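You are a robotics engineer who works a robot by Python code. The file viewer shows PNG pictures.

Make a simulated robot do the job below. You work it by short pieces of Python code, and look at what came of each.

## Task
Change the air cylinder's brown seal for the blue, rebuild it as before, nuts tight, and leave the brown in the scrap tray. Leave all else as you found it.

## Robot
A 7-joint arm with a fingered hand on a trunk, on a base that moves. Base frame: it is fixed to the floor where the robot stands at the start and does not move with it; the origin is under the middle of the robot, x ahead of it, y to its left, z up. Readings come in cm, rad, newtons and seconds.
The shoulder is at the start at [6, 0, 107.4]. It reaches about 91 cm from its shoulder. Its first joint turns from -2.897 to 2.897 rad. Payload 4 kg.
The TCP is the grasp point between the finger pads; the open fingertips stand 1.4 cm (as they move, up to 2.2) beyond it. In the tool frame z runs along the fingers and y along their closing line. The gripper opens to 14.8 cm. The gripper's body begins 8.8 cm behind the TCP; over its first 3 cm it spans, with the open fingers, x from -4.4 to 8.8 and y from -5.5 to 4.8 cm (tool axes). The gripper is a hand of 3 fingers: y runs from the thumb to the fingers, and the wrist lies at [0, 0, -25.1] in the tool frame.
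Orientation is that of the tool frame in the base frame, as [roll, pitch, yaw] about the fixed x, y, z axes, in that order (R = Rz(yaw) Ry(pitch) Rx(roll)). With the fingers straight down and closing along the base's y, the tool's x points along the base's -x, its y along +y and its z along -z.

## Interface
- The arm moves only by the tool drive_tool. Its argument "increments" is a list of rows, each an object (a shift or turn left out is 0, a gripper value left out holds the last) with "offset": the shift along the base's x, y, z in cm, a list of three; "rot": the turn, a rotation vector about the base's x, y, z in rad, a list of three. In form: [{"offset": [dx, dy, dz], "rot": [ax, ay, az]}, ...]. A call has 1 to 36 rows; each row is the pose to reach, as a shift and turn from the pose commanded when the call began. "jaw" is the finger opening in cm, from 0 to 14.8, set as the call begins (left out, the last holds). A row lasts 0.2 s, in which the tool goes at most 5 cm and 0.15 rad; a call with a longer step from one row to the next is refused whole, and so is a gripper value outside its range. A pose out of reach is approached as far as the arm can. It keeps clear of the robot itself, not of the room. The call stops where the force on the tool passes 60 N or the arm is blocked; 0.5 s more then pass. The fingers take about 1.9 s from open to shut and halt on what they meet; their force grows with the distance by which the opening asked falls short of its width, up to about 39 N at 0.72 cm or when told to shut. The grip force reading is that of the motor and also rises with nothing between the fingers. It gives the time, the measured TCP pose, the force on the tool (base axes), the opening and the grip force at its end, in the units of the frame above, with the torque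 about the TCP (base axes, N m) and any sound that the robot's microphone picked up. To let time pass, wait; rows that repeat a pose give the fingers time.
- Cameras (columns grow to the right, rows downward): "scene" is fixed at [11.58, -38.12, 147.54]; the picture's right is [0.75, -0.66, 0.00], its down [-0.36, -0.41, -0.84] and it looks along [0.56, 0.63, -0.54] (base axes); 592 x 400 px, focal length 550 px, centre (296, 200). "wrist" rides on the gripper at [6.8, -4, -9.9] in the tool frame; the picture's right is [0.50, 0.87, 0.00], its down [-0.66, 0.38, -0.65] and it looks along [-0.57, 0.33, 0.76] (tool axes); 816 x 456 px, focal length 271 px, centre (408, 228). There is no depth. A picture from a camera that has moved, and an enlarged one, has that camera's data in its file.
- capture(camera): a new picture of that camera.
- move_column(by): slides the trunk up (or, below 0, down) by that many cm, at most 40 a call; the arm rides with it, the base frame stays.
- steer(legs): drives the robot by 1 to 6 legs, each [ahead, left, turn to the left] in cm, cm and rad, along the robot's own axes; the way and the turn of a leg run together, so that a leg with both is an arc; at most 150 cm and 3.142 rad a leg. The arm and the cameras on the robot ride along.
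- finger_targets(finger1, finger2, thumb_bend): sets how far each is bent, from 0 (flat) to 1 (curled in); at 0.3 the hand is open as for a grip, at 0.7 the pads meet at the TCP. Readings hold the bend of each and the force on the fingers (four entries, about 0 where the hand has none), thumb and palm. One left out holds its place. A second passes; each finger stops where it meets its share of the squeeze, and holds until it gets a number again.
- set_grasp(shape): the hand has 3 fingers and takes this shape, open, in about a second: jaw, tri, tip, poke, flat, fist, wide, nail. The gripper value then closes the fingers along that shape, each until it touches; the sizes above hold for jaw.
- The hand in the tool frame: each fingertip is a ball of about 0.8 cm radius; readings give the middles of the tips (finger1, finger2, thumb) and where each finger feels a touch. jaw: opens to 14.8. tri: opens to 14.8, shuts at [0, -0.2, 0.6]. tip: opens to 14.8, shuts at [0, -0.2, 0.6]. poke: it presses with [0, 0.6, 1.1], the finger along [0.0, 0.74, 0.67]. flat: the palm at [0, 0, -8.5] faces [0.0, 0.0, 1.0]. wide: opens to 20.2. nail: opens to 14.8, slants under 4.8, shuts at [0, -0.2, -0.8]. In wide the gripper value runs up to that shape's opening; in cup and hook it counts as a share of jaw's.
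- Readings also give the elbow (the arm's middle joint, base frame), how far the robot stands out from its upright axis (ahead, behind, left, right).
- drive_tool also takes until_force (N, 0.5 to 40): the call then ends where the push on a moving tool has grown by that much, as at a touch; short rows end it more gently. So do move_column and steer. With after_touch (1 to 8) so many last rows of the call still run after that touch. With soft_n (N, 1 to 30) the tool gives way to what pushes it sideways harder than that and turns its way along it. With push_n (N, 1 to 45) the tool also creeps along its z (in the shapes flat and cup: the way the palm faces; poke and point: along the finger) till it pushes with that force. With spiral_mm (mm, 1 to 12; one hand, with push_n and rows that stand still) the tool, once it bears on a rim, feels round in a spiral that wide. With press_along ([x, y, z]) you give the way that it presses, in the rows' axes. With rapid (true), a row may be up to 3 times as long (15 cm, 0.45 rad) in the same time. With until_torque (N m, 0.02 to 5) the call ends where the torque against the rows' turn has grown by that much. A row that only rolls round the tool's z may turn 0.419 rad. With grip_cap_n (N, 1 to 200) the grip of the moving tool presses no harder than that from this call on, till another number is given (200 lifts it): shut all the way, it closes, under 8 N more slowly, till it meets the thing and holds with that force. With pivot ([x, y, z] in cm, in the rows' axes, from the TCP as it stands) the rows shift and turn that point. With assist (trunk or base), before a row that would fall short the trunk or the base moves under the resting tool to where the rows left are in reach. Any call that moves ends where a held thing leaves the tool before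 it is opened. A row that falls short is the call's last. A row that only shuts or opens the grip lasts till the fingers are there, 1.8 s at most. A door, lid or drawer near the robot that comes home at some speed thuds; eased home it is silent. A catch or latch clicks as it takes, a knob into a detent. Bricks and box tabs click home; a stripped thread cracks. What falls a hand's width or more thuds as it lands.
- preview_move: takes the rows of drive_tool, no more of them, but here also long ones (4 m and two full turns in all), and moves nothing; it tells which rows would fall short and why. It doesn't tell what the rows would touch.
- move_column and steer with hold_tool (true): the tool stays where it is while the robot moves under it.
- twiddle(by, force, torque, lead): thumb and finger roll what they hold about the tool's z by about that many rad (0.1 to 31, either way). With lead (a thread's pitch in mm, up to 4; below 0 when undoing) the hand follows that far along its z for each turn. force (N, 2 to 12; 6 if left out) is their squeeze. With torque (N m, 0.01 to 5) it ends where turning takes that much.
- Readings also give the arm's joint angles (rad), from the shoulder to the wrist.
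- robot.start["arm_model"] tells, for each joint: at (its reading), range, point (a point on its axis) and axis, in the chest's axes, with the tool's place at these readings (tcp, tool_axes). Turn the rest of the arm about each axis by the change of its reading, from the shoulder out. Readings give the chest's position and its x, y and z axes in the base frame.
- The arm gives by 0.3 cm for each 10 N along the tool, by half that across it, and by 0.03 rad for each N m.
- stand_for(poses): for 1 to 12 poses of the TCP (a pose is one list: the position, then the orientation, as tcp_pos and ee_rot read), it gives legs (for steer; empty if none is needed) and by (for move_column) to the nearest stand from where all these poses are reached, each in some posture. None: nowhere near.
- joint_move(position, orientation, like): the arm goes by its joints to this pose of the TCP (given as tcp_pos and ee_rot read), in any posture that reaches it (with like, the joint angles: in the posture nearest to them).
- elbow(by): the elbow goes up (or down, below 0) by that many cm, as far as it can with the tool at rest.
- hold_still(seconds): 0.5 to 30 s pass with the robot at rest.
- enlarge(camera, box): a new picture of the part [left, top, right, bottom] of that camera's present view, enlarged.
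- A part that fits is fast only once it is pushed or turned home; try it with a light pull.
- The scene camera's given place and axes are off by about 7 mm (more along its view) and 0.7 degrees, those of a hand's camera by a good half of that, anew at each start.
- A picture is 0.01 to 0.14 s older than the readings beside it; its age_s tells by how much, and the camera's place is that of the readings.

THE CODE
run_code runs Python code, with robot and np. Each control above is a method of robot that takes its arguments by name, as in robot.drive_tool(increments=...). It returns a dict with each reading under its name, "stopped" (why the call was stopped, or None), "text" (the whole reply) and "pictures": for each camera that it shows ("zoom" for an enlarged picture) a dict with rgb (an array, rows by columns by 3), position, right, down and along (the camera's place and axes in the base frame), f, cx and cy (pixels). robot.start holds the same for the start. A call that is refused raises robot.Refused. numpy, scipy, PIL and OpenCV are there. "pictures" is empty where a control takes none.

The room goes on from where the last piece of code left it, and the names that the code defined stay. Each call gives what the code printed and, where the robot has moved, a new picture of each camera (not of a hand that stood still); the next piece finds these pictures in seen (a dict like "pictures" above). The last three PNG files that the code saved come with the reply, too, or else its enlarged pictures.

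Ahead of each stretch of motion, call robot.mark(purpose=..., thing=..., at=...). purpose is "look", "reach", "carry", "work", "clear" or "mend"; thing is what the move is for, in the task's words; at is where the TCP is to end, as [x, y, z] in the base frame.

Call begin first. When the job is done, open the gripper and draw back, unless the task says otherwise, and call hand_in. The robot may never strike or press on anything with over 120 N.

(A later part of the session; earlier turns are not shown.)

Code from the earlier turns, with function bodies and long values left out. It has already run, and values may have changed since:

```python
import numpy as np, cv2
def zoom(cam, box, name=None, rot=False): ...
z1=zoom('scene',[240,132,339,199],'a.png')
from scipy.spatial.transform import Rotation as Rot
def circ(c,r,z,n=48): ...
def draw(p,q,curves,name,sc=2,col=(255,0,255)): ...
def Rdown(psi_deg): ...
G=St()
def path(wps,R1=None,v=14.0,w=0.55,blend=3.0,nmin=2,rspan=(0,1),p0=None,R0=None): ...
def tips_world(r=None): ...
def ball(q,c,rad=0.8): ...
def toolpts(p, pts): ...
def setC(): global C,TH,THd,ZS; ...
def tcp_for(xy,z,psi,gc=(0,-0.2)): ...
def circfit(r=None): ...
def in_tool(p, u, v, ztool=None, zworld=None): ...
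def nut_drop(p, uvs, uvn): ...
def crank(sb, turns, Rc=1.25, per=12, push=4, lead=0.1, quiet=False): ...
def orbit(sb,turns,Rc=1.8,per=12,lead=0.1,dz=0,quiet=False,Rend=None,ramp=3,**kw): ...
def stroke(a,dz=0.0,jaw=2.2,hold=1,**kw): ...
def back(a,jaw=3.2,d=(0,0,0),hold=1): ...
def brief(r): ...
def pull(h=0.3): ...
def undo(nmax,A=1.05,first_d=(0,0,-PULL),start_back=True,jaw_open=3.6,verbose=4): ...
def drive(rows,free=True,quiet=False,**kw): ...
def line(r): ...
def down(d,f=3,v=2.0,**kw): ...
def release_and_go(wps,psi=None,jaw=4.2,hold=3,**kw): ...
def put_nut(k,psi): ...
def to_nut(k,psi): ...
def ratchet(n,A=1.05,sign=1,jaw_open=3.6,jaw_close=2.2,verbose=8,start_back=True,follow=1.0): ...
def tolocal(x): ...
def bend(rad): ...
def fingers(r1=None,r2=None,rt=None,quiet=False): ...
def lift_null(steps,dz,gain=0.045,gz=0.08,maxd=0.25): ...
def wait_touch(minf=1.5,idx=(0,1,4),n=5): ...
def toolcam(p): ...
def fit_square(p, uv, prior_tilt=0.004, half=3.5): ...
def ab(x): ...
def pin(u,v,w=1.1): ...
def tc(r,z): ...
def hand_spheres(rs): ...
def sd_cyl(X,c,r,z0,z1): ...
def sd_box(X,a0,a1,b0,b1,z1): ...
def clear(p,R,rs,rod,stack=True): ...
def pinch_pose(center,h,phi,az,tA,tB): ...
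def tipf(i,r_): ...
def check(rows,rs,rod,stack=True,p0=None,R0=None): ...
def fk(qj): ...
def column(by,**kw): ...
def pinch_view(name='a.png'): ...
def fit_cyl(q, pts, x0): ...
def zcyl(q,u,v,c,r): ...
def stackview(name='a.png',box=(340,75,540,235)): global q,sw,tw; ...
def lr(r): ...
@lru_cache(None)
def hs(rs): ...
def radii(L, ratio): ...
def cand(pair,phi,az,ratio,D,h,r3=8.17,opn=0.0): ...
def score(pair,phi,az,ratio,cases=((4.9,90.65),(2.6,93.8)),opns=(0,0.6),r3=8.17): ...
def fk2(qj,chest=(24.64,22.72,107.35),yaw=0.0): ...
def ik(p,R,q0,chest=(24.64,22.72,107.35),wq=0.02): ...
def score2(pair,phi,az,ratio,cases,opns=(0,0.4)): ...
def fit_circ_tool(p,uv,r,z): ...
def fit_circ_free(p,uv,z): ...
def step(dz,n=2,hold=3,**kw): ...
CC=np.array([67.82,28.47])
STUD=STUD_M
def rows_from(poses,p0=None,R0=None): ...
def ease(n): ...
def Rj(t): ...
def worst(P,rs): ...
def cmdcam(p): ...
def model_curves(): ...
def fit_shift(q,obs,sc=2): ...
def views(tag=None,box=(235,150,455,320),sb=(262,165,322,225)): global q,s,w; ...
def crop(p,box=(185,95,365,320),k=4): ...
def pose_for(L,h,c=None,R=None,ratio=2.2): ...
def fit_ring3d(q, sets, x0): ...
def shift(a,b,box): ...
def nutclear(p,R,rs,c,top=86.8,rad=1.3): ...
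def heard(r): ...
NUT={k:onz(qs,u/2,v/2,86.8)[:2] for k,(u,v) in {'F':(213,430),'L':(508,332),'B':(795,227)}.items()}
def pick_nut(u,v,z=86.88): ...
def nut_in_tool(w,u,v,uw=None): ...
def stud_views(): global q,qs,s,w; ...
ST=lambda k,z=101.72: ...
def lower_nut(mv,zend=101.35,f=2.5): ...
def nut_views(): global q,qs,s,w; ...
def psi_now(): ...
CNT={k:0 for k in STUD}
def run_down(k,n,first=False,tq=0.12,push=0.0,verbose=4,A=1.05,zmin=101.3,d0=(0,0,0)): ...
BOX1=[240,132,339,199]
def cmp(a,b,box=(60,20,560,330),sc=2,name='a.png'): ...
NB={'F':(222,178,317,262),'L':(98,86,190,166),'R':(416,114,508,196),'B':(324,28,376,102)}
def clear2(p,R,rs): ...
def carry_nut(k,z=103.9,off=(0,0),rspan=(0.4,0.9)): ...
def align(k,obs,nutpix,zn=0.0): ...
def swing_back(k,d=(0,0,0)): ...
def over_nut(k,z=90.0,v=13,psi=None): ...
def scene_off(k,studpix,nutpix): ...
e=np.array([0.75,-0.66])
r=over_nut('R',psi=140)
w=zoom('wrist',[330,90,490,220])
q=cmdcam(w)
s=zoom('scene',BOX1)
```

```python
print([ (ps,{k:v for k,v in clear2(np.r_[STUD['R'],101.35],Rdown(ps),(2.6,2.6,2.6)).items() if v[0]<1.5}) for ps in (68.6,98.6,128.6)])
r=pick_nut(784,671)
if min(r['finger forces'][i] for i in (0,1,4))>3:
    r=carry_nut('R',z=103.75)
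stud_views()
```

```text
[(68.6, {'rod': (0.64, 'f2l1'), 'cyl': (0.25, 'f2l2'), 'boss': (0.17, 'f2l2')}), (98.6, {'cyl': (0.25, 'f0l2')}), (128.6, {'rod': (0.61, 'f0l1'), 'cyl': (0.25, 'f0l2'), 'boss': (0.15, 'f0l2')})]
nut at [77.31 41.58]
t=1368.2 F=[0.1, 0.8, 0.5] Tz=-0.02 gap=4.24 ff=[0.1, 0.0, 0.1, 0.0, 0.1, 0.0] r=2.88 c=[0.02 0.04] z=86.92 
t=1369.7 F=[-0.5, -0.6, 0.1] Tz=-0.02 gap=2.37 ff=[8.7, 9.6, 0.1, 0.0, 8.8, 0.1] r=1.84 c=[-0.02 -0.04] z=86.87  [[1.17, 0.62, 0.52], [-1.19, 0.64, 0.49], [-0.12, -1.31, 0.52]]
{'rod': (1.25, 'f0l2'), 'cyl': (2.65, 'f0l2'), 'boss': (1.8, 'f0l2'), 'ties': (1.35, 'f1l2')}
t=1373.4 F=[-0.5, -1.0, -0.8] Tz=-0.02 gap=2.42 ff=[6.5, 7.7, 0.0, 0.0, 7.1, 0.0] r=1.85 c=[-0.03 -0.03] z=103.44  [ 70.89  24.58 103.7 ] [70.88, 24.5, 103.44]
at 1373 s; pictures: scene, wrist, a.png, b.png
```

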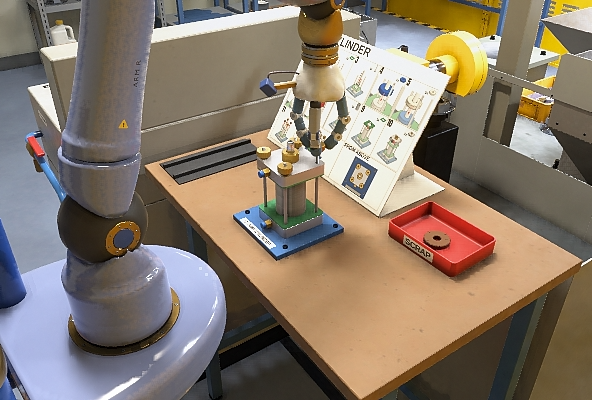

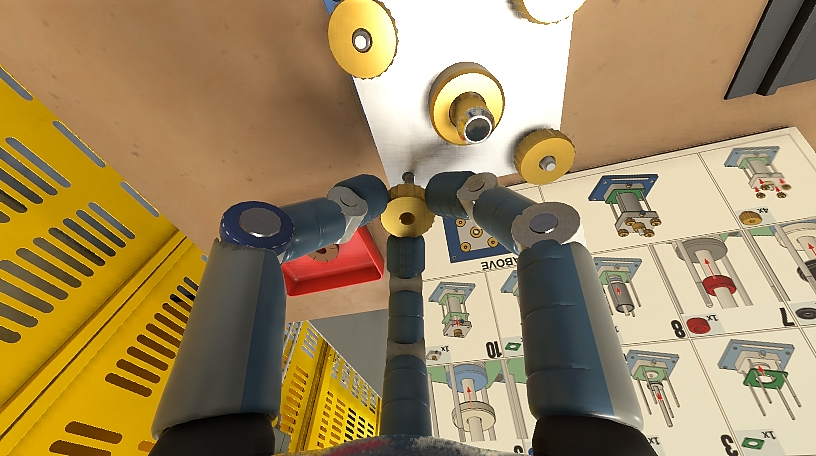

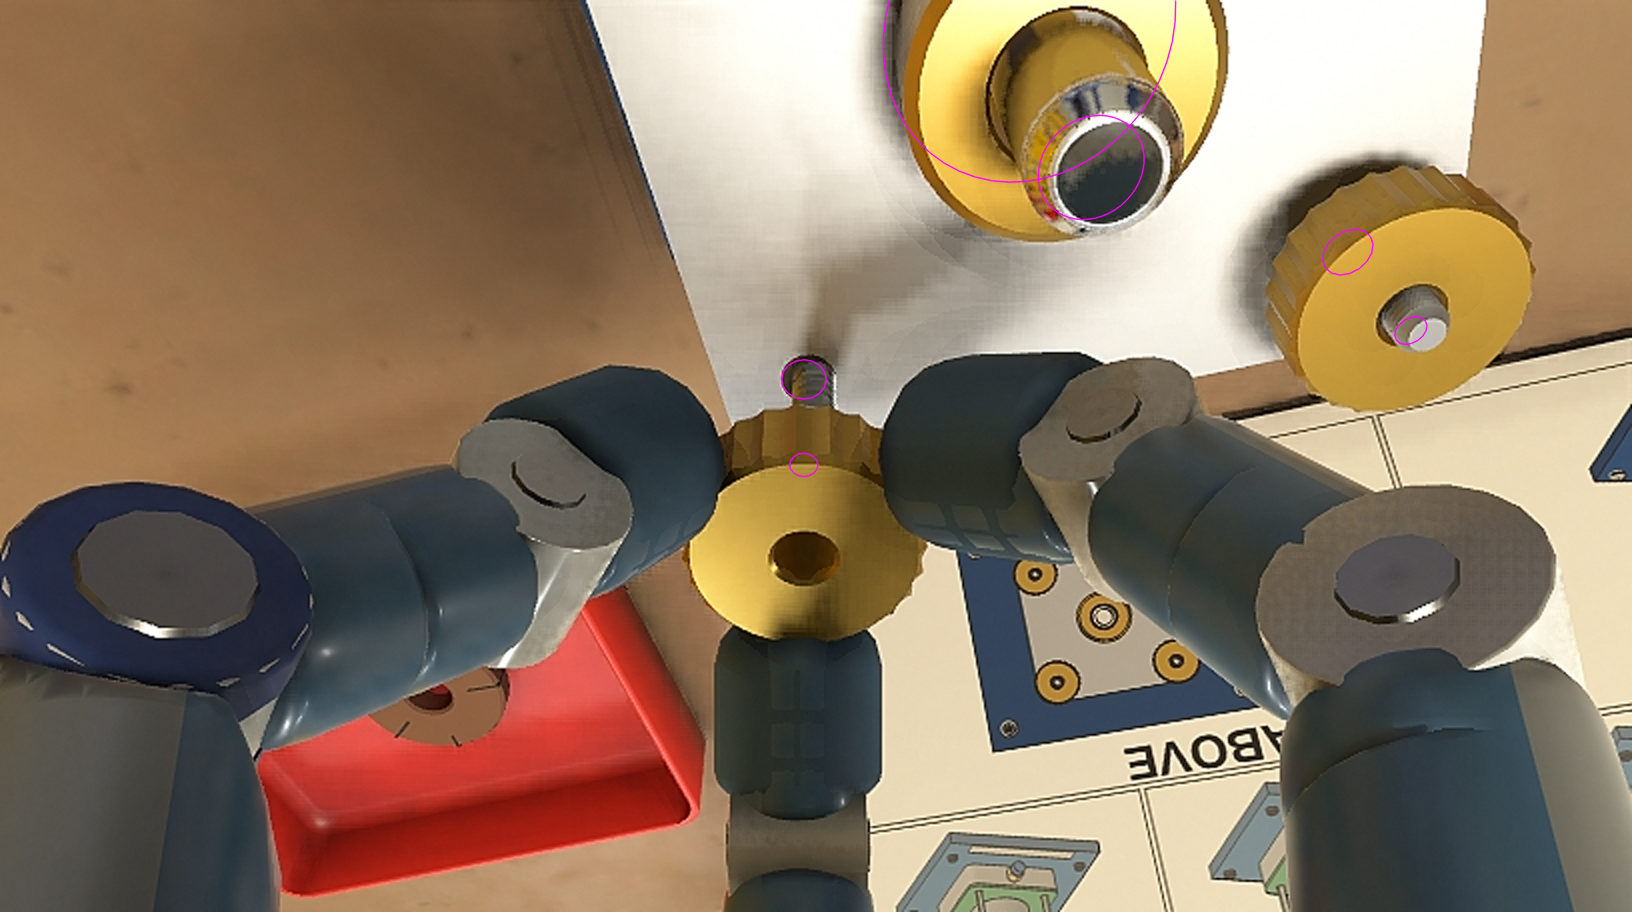

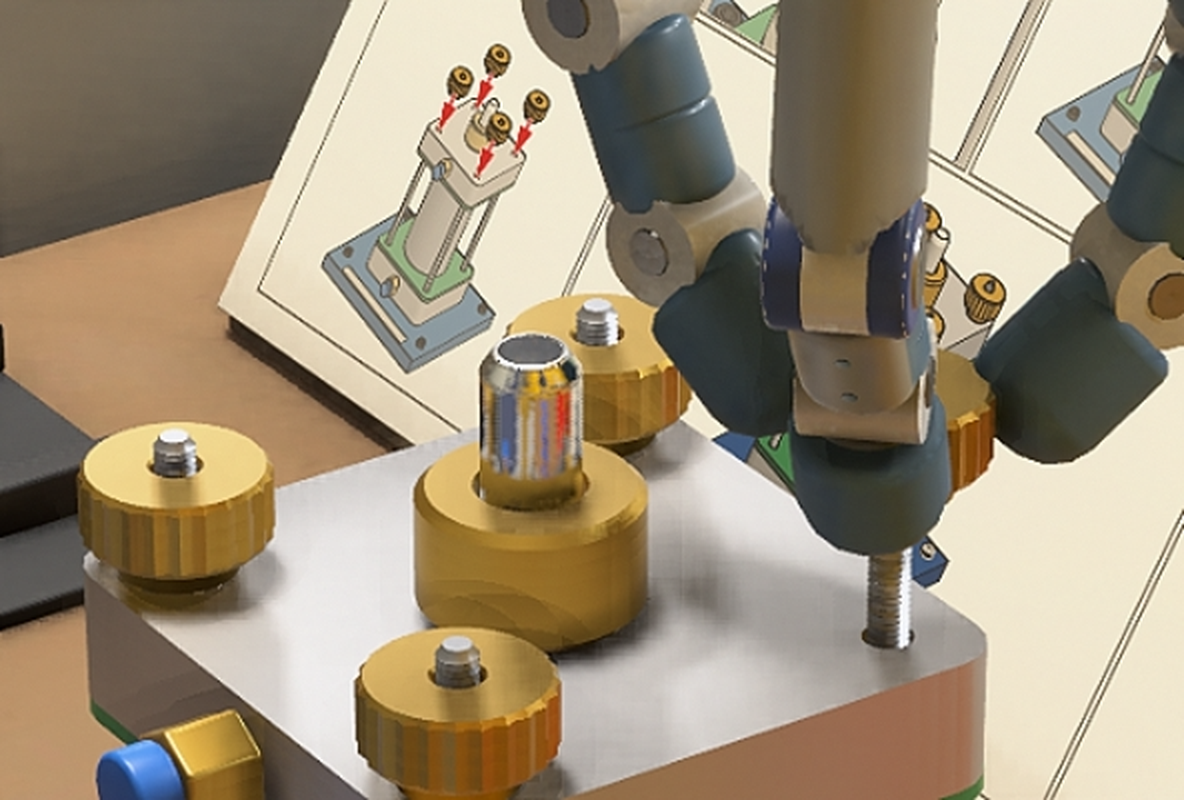

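```python
d,mv=align('R',[(ST('R',99.7),(814,379)),(ST('B'),(1425,335)),([*CC,103.5],(1110,172))],(804,558),zn=0.05)
print(mv@e)
mv2=mv+0.5*(-0.02-mv@e)*e;print(mv2)
r=lower_nut(0.8*mv2,f=3.0);nut_views()
```

```text
hand off [-0.06 -0.14 -0.03  0.01] resid 0.65 nut in tool [ 0.1  -0.03  0.05] move by [0.14 0.09]
0.04673047280692756
[0.12 0.11]
t=1375.9 F=[2.3, -2.0, -0.2] Tz=0.02 gap=2.44 ff=[10.9, 13.5, 0.0, 0.1, 10.9, 0.0] r=1.93 c=[-0.02  0.05] z=101.68 stopped in row 10: the force on the tool changed by as much as was asked; the commanded pose now lies on the row's line, as far along as the tool got [ 70.99  24.67 101.68] [70.87, 24.64, 101.68] [[1.05, 0.66, 0.54], [-1.2, 0.69, 0.53], [-0.1, -1.24, 0.55]] []
at 1376 s; pictures: scene, wrist, a.png, b.png
```

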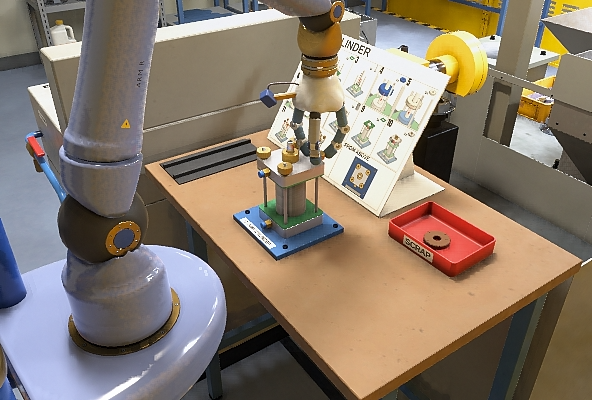

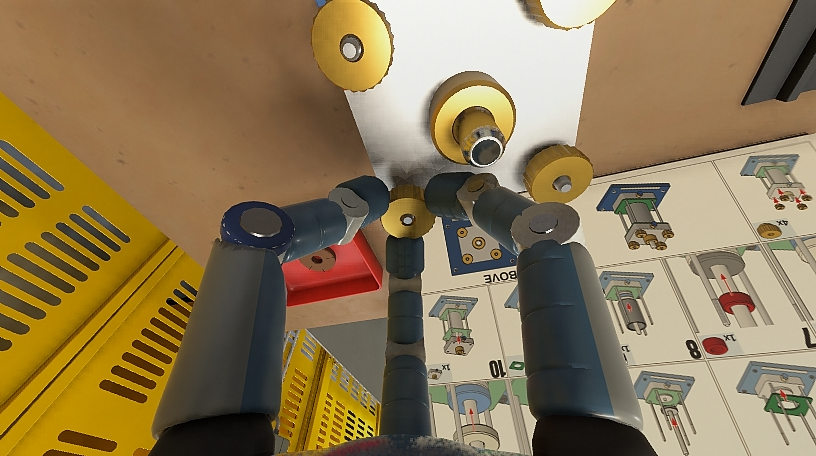

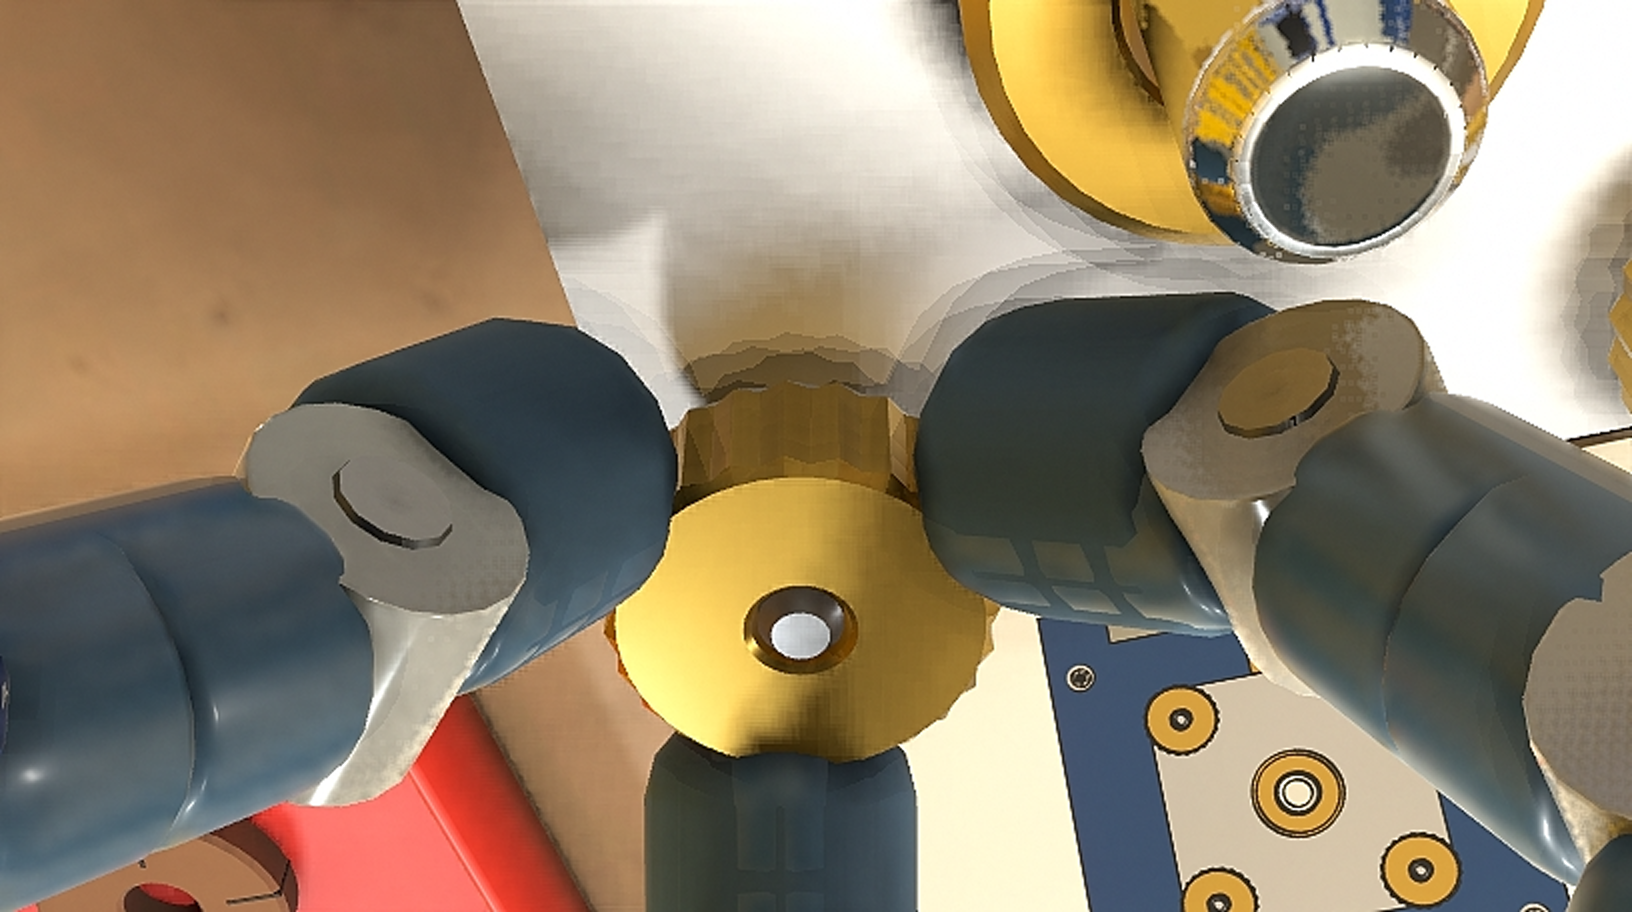

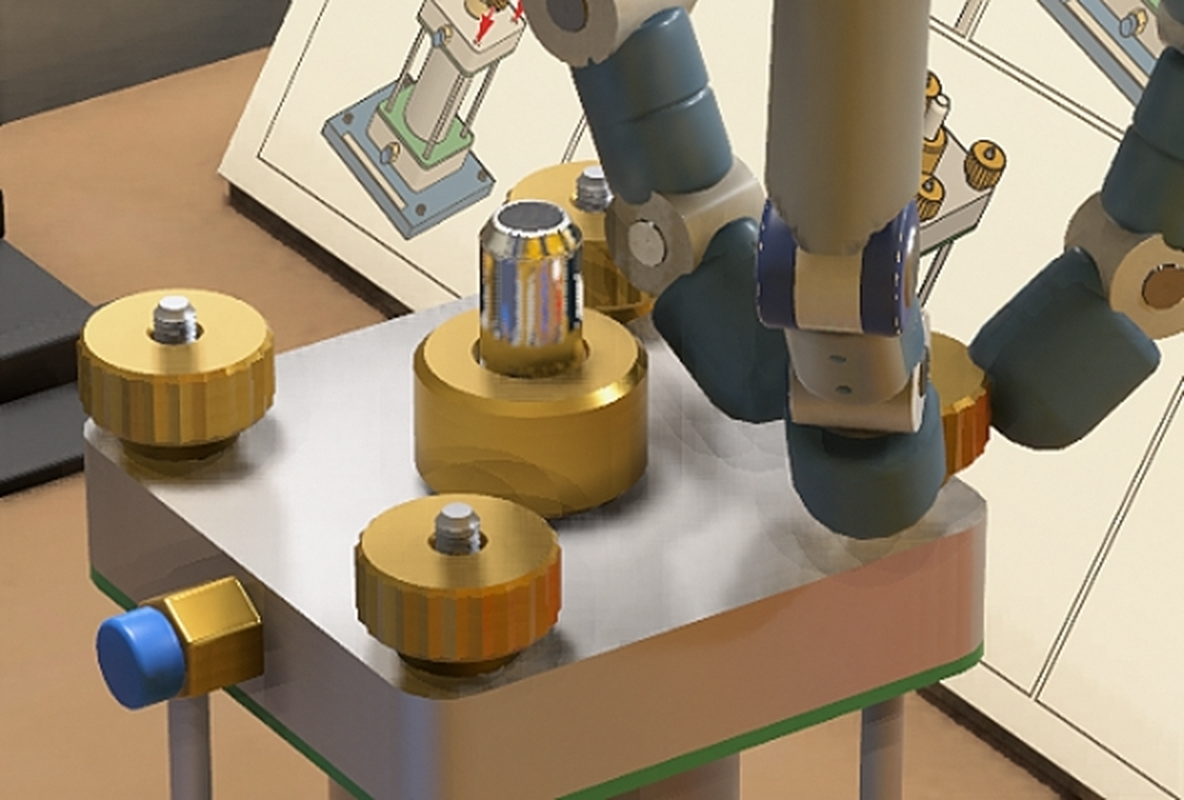

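```python
robot.mark(purpose='work',thing='nut',at=[float(G.p[0]),float(G.p[1]),101.3])
print(run_down('R',24,first=True,push=0.06,verbose=4,zmin=101.37))
s=zoom('scene',BOX1);cmp(z1,s,box=(370,90,560,220),sc=4,name='b.png')
print(shift(z1,s,(440,120,490,190)))
w=zoom('wrist',[330,130,490,260]);q=cmdcam(w);draw(w,q,[],'a.png',2)
```

```text
1 psi=68.4 t=1377.0 F=[-1.0, -1.4, -0.7] Tz=0.01 gap=2.48 ff=[10.0, 11.3, 0.1, 0.0, 9.7, 0.0] r=1.87 c=[ 0.08 -0.01] z=101.65  []
5 psi=68.4 t=1392.1 F=[0.1, 0.3, 1.1] Tz=0.01 gap=2.43 ff=[11.8, 10.7, 0.0, 0.0, 11.5, 0.1] r=1.77 c=[0.03 0.02] z=101.6  []
9 psi=68.4 t=1408.0 F=[1.4, 2.1, -0.8] Tz=0.02 gap=2.58 ff=[18.7, 18.5, 0.0, 0.0, 19.3, 0.0] r=1.77 c=[-0.09 -0.01] z=101.54  []
13 psi=68.4 t=1424.0 F=[-2.7, 2.0, 0.2] Tz=0.0 gap=2.62 ff=[19.4, 19.0, 0.1, 0.0, 20.2, 0.0] r=1.80 c=[-0.05 -0.  ] z=101.39  []
17 psi=68.4 t=1439.2 F=[2.6, 1.6, -0.7] Tz=0.03 gap=2.28 ff=[6.5, 7.0, 0.0, 0.0, 6.5, 0.0] r=1.88 c=[0.08 0.09] z=101.42  []
21 psi=68.4 t=1455.9 F=[1.0, -1.2, -0.5] Tz=0.06 gap=2.49 ff=[10.0, 8.9, 0.1, 0.0, 9.3, 0.0] r=1.85 c=[0.08 0.01] z=101.09  []
done
(np.float64(-0.04), np.float64(0.02), 0.714)
at 1469 s; pictures: scene, wrist, b.png, a.png
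```

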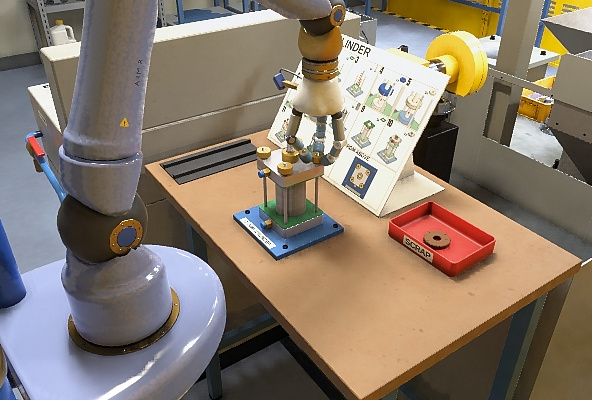

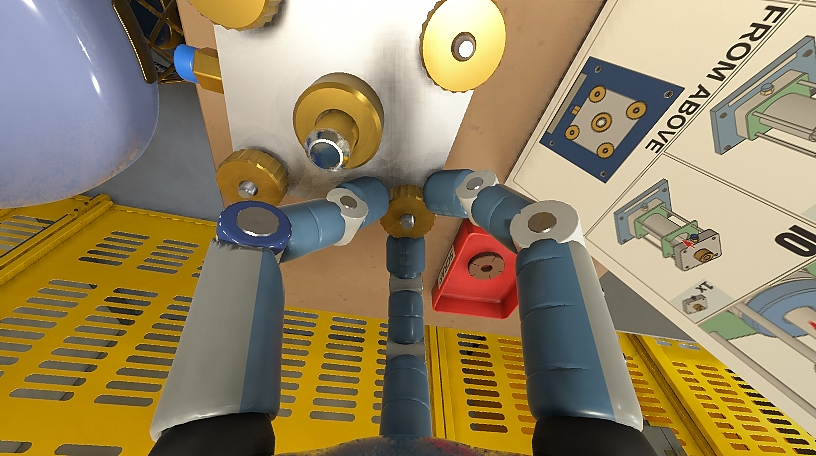

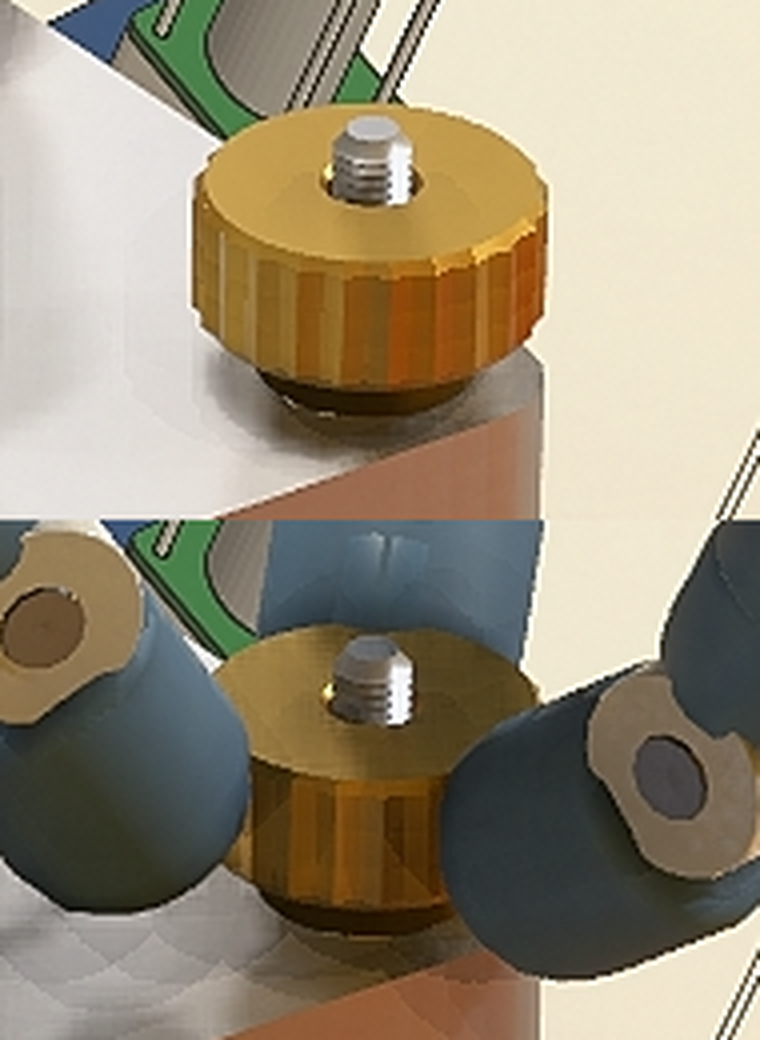

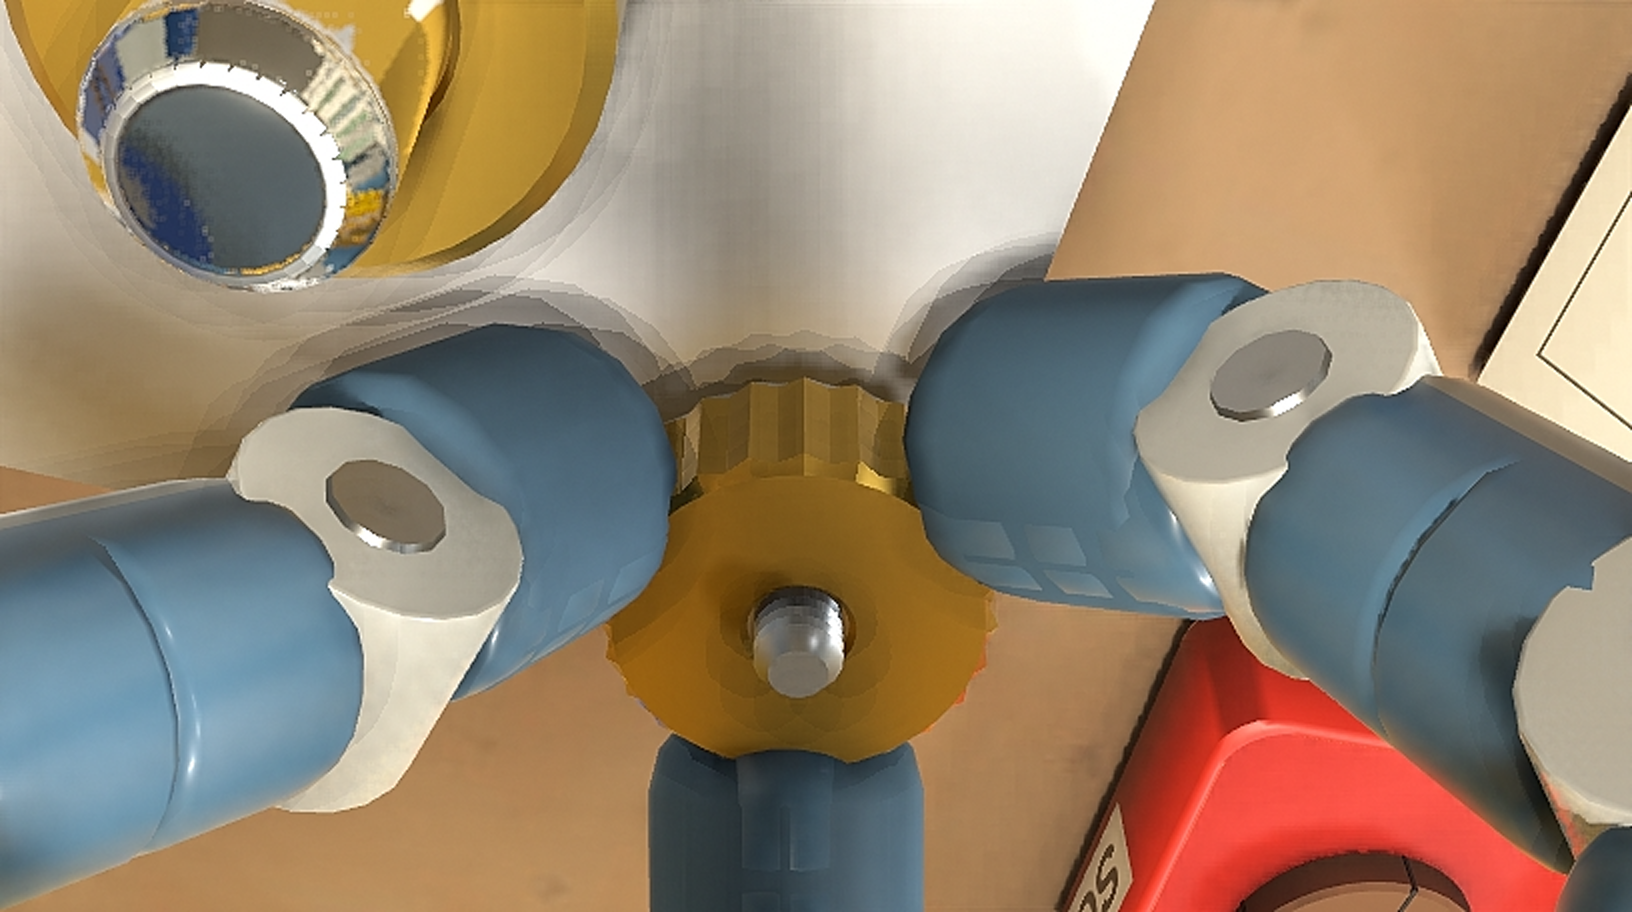

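```python
def snug(k,tq=0.15,A=1.05,n=7,swing=True,d=(0,0,0)):
    if swing: r=swing_back(k,d)
    p0=psi_now()
    rows=[dict(offset=[0,0,0])]*2+[dict(rot=[0,0,-A*(i+1)/n]) for i in range(n)]
    r=drive(rows,free=False,quiet=True,jaw=2.1,until_torque=tq)
    dpsi=p0-psi_now();CNT[k]+=dpsi/60
    print(k,f'n={CNT[k]:.2f} turned={dpsi:.0f}',brief(r)[:175],r['torque'],heard(r));return r
r=snug('R')
if not r['stopped']: r=snug('R')
s=zoom('scene',BOX1);cmp(z1,s,name='b.png')
print(shift(z1,s,(440,120,490,190)),shift(z1,s,NB['L']),shift(z1,s,(60,140,130,230)),shift(z1,s,(420,220,520,290)))
```

```text
R n=25.00 turned=60 t=1473.5 F=[-0.3, -2.7, -0.1] Tz=0.03 gap=2.62 ff=[15.1, 12.6, 0.0, 0.1, 13.4, 0.1] r=1.67 c=[ 0.06 -0.07] z=101.11  [0.0, 0.01, 0.03] []
R n=26.01 turned=60 t=1478.5 F=[-2.3, 1.2, -0.6] Tz=0.16 gap=2.56 ff=[18.5, 15.2, 0.0, 0.0, 16.0, 0.0] r=1.79 c=[-0.01  0.06] z=101.28  [0.03, 0.04, 0.16] []
(np.float64(-0.11), np.float64(0.48), 0.642) (np.float64(0.04), np.float64(-0.12), 0.983) (np.float64(0.59), np.float64(-0.44), 0.968) (np.float64(-0.07), np.float64(-0.03), 0.982)
at 1478 s; pictures: scene, wrist, b.png
```

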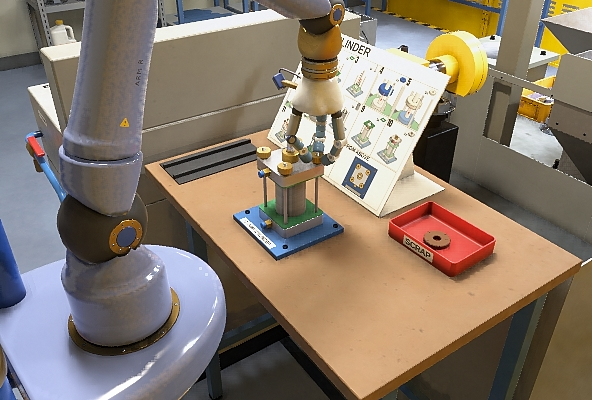

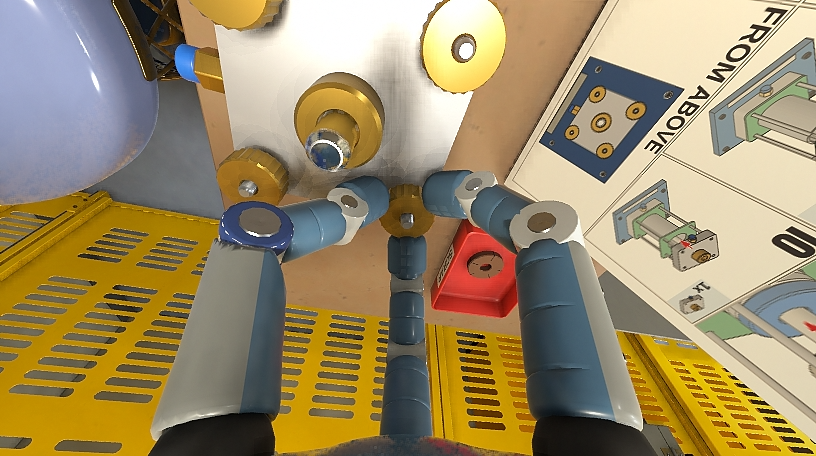

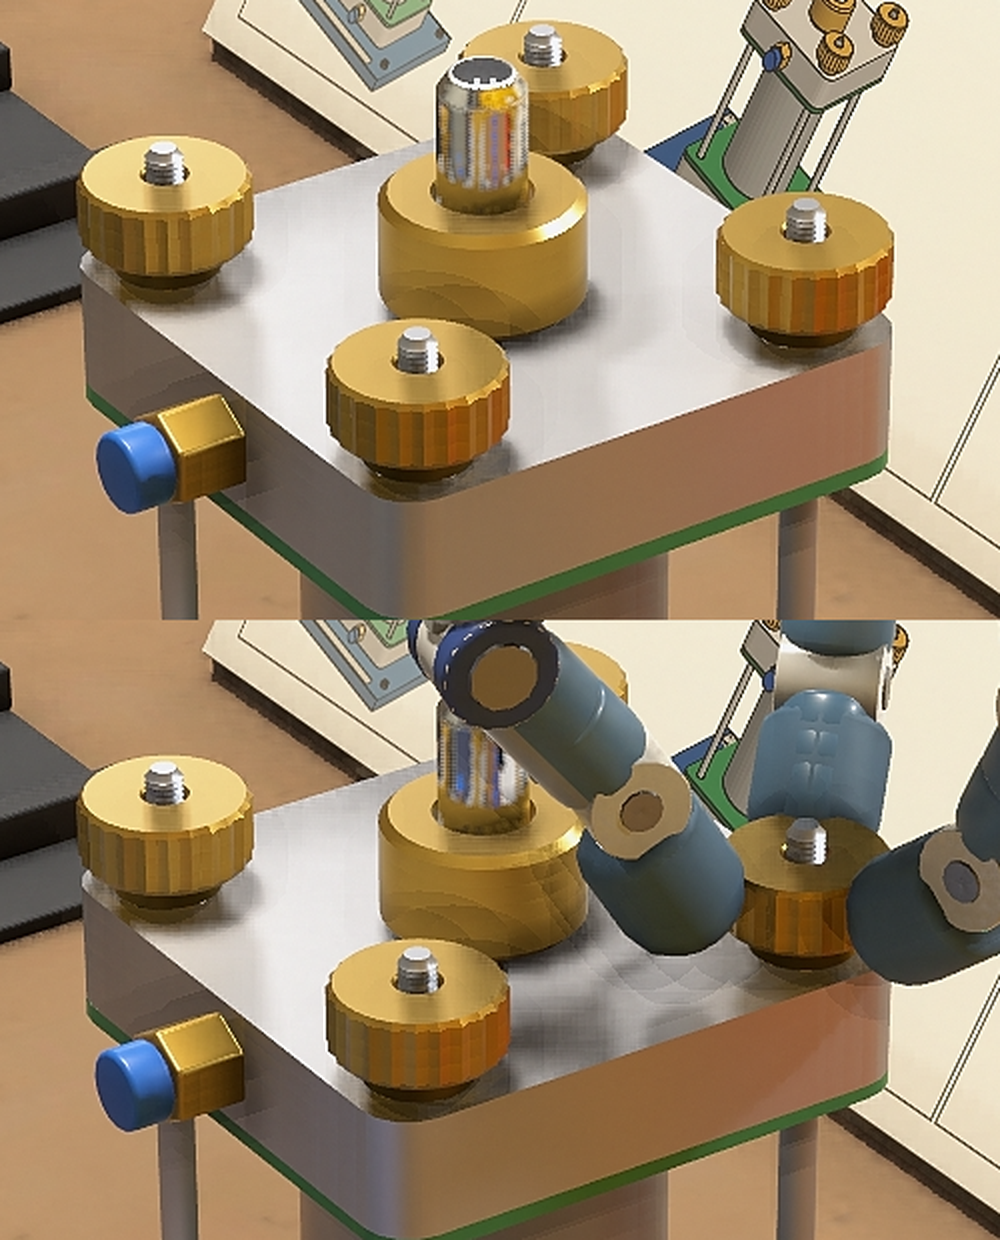

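```python
wrap=lambda a:(a+180)%360-180
XY={'F':np.array([63.98,25.52]),'B':np.array([71.7,31.58]),'L':np.array([64.82,32.38]),'R':G.p[:2].copy()};print(XY)
PS={'L':68.6,'F':38.6,'B':98.6,'R':128.6}
def swing_back(k,d=(0,0,0)):
    a=np.radians(wrap(PS[k]-psi_now()));return back(-a,jaw=3.6,d=d)
def snug(k,tq=0.17,swing=True,d=(0,0,0)):
    if swing: r=swing_back(k,d)
    p0=psi_now();A=np.radians(60+wrap(p0-PS[k]));n=int(np.ceil(A/0.13))
    rows=[dict(offset=[0,0,0])]*2+[dict(rot=[0,0,float(-A*(i+1)/n)]) for i in range(n)]
    r=drive(rows,free=False,quiet=True,jaw=2.1,until_torque=tq)
    dpsi=wrap(p0-psi_now());CNT[k]+=dpsi/60
    print(k,f'n={CNT[k]:.2f} turned={dpsi:.0f}',brief(r)[:175],r['torque'],heard(r));return r
def visit(k,dpsi=-8):
    robot.mark(purpose='reach',thing='nut',at=[float(XY[k][0]),float(XY[k][1]),101.35])
    p=G.p.copy()
    rows=path([[p[0],p[1],106.3],[*XY[k],106.3],[*XY[k],101.35]],Rdown(PS[k]+dpsi),v=11,blend=[1.2,1.2],rspan=(0.25,0.75))
    poses=[(G.p+np.array(x['offset']),Rot.from_rotvec(x['rot'])*G.R) for x in rows]
    print(worst(poses[1:],(2.6,2.6,2.6)))
    r=drive([dict(offset=[0,0,0])]+rows,jaw=3.6,quiet=True);print(brief(r),r['joint angles'][6],G.p)
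    robot.mark(purpose='work',thing='nut',at=[float(XY[k][0]),float(XY[k][1]),101.35])
    return r
r=visit('L')
w=zoom('wrist',[330,130,490,260]);q=cmdcam(w);draw(w,q,[],'a.png',2)
s=zoom('scene',BOX1);cmp(z1,s,name='b.png');print(shift(z1,s,NB['R']))
```

```text
{'F': array([63.98, 25.52]), 'B': array([71.7 , 31.58]), 'L': array([64.82, 32.38]), 'R': array([70.99, 24.64])}
{'rod': (1.12, 'f1l1'), 'cyl': (0.25, 'f1l2'), 'boss': (0.52, 'f1l2'), 'port': (1.16, 'f1l2'), 'ties': (1.45, 'f2l2')}
t=1481.8 F=[-0.3, 0.5, -0.7] Tz=0.0 gap=3.65 ff=[0.0, 0.0, 0.0, 0.0, 0.0, 0.0] r=2.58 c=[-0.02 -0.02] z=101.13  0.791 [ 64.8   32.38 101.31]
(np.float64(0.01), np.float64(0.14), 0.952)
at 1482 s; pictures: scene, wrist, a.png, b.png
```

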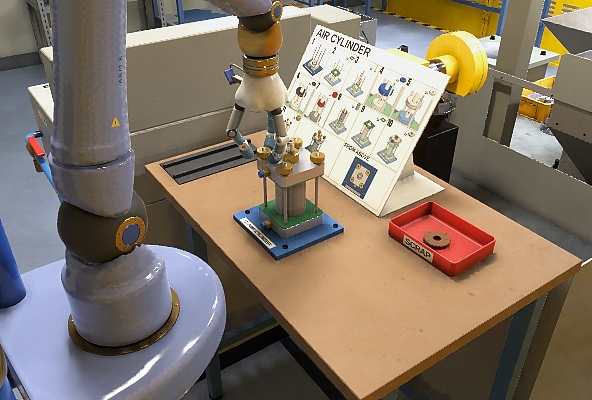

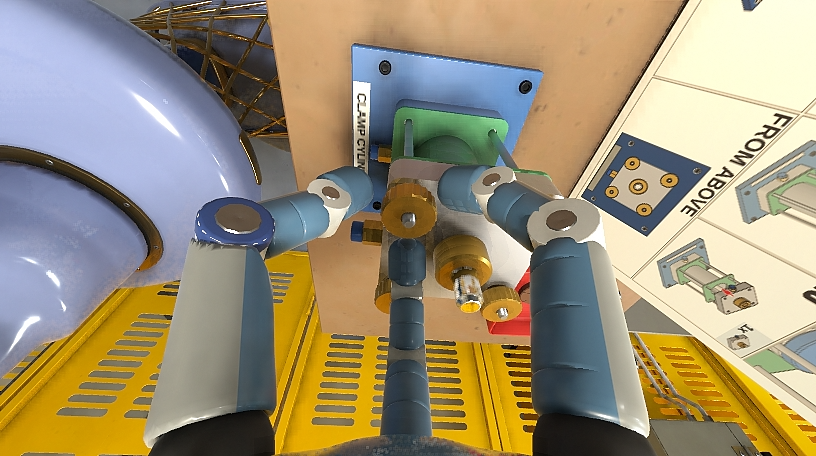

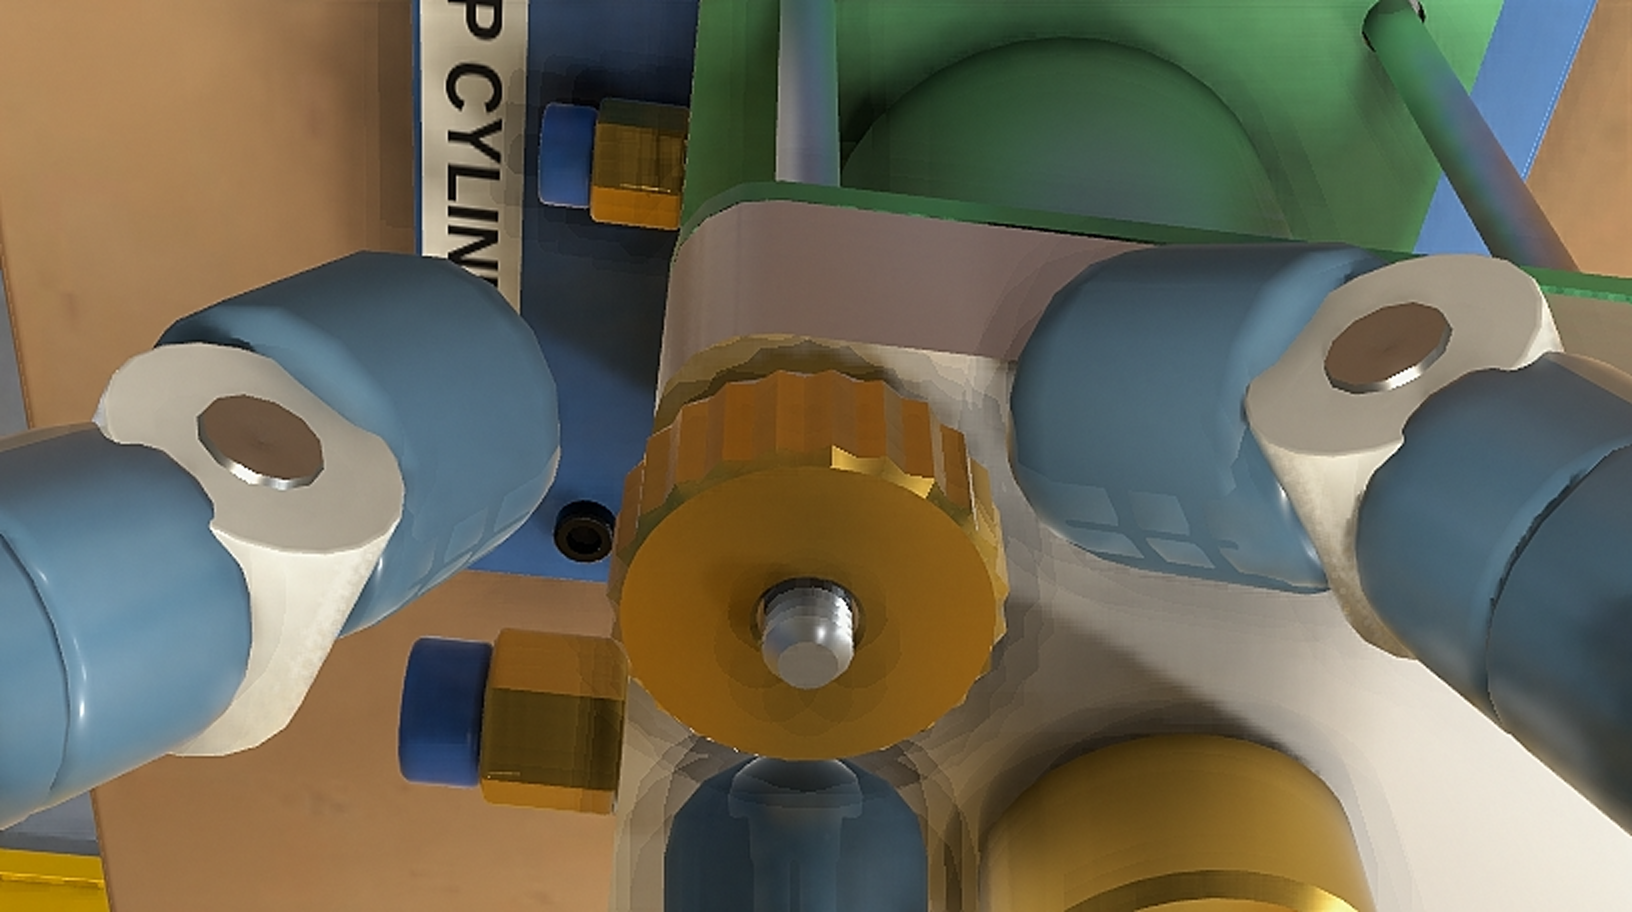

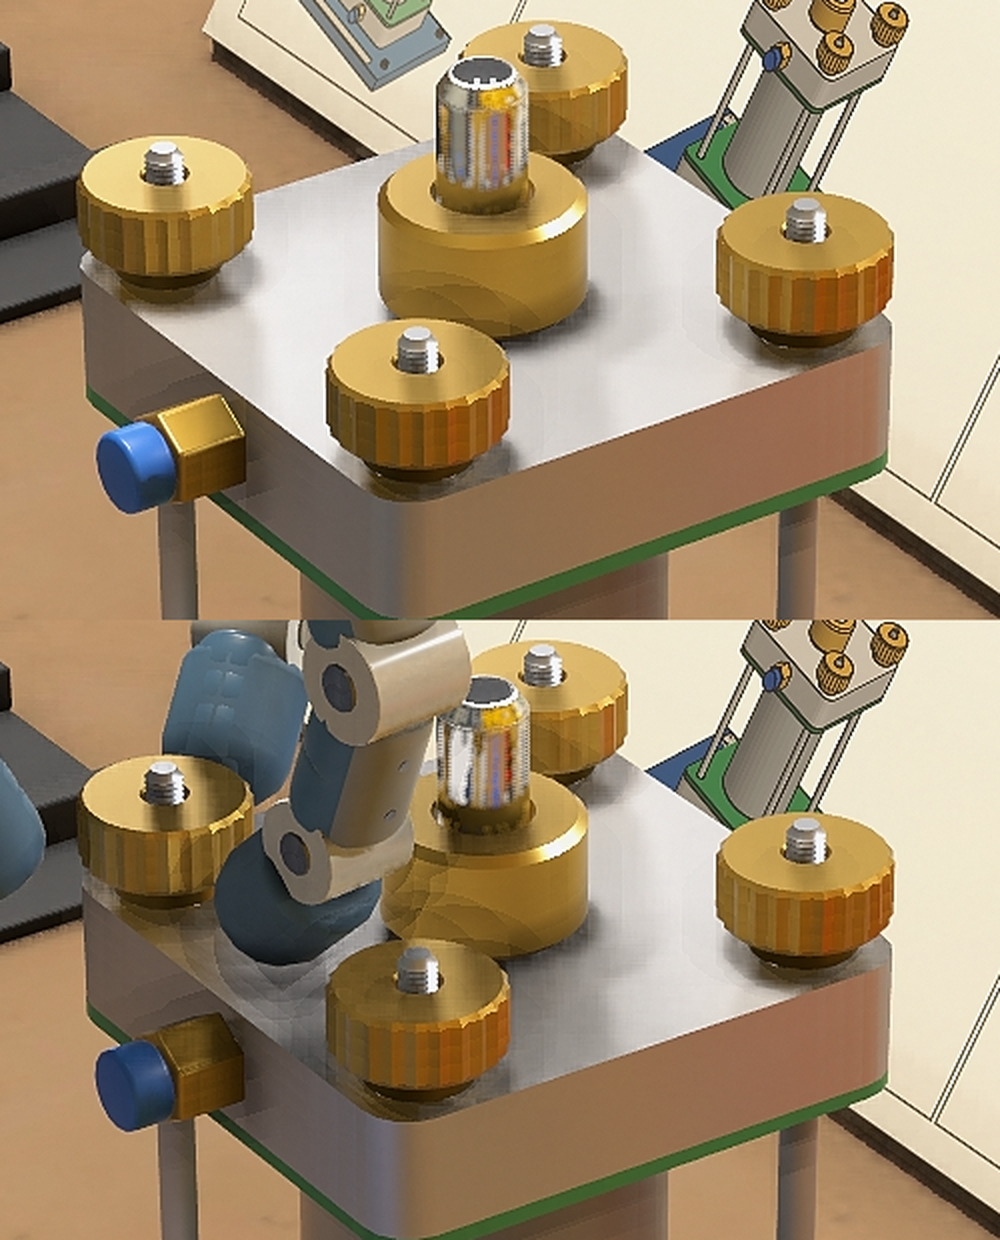

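```python
def edge_y(p,xs,y0,y1):
    A=cv2.cvtColor(p['rgb'],cv2.COLOR_RGB2GRAY).astype(float);prof=A[y0:y1,xs[0]:xs[1]].mean(1);g=np.abs(np.diff(prof));j=g.argmax();lo=max(0,j-2);hi=min(len(g),j+3)
    return y0+(g[lo:hi]*np.arange(lo,hi)).sum()/g[lo:hi].sum()
EDG={'R':[((455,470),182,190),((455,470),190,198)],'L':[((136,152),152,161),((136,152),161,169)],'F':[((262,276),249,256),((262,276),257,264)],'B':[((322,342),26,35)]}
def heights(s): return {k:[round(float(edge_y(s,*e_)-edge_y(z1,*e_))/29.5*10,2) for e_ in v] for k,v in EDG.items()}
print('mm below first',heights(s))
r=snug('L',swing=False)
for i in range(3):
    if r['stopped'] or r['torque'][2]>0.17: break
    r=snug('L')
s=zoom('scene',BOX1);cmp(z1,s,name='b.png');print('mm below first',heights(s))
```

```text
mm below first {'R': [0.05, 0.25], 'L': [-0.05, -0.1], 'F': [0.04, -0.0], 'B': [-0.09]}
L n=24.87 turned=52 t=1485.2 F=[0.5, -0.9, -4.3] Tz=0.09 gap=2.64 ff=[22.5, 26.0, 0.0, 0.0, 24.0, 0.1] r=1.77 c=[ 0.01 -0.06] z=101.11  [0.02, 0.0, 0.09] []
L n=25.87 turned=60 t=1492.1 F=[-2.8, -0.1, 11.5] Tz=0.12 gap=2.4 ff=[18.5, 11.8, 0.0, 0.0, 18.6, 0.0] r=1.46 c=[0.15 0.21] z=102.01  [0.03, -0.08, 0.12] []
L n=26.40 turned=32 t=1498.7 F=[-0.4, 0.6, 0.4] Tz=0.15 gap=2.46 ff=[19.3, 17.3, 0.1, 0.0, 14.8, 0.1] r=1.79 c=[0.03 0.1 ] z=101.35 stopped in row 8: the torque grew by the amount asked; the comm [0.0, -0.01, 0.15] []
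mm below first {'R': [0.15, 0.34], 'L': [0.56, -0.97], 'F': [0.05, 0.1], 'B': [-0.08]}
at 1499 s; pictures: scene, wrist, b.png
```

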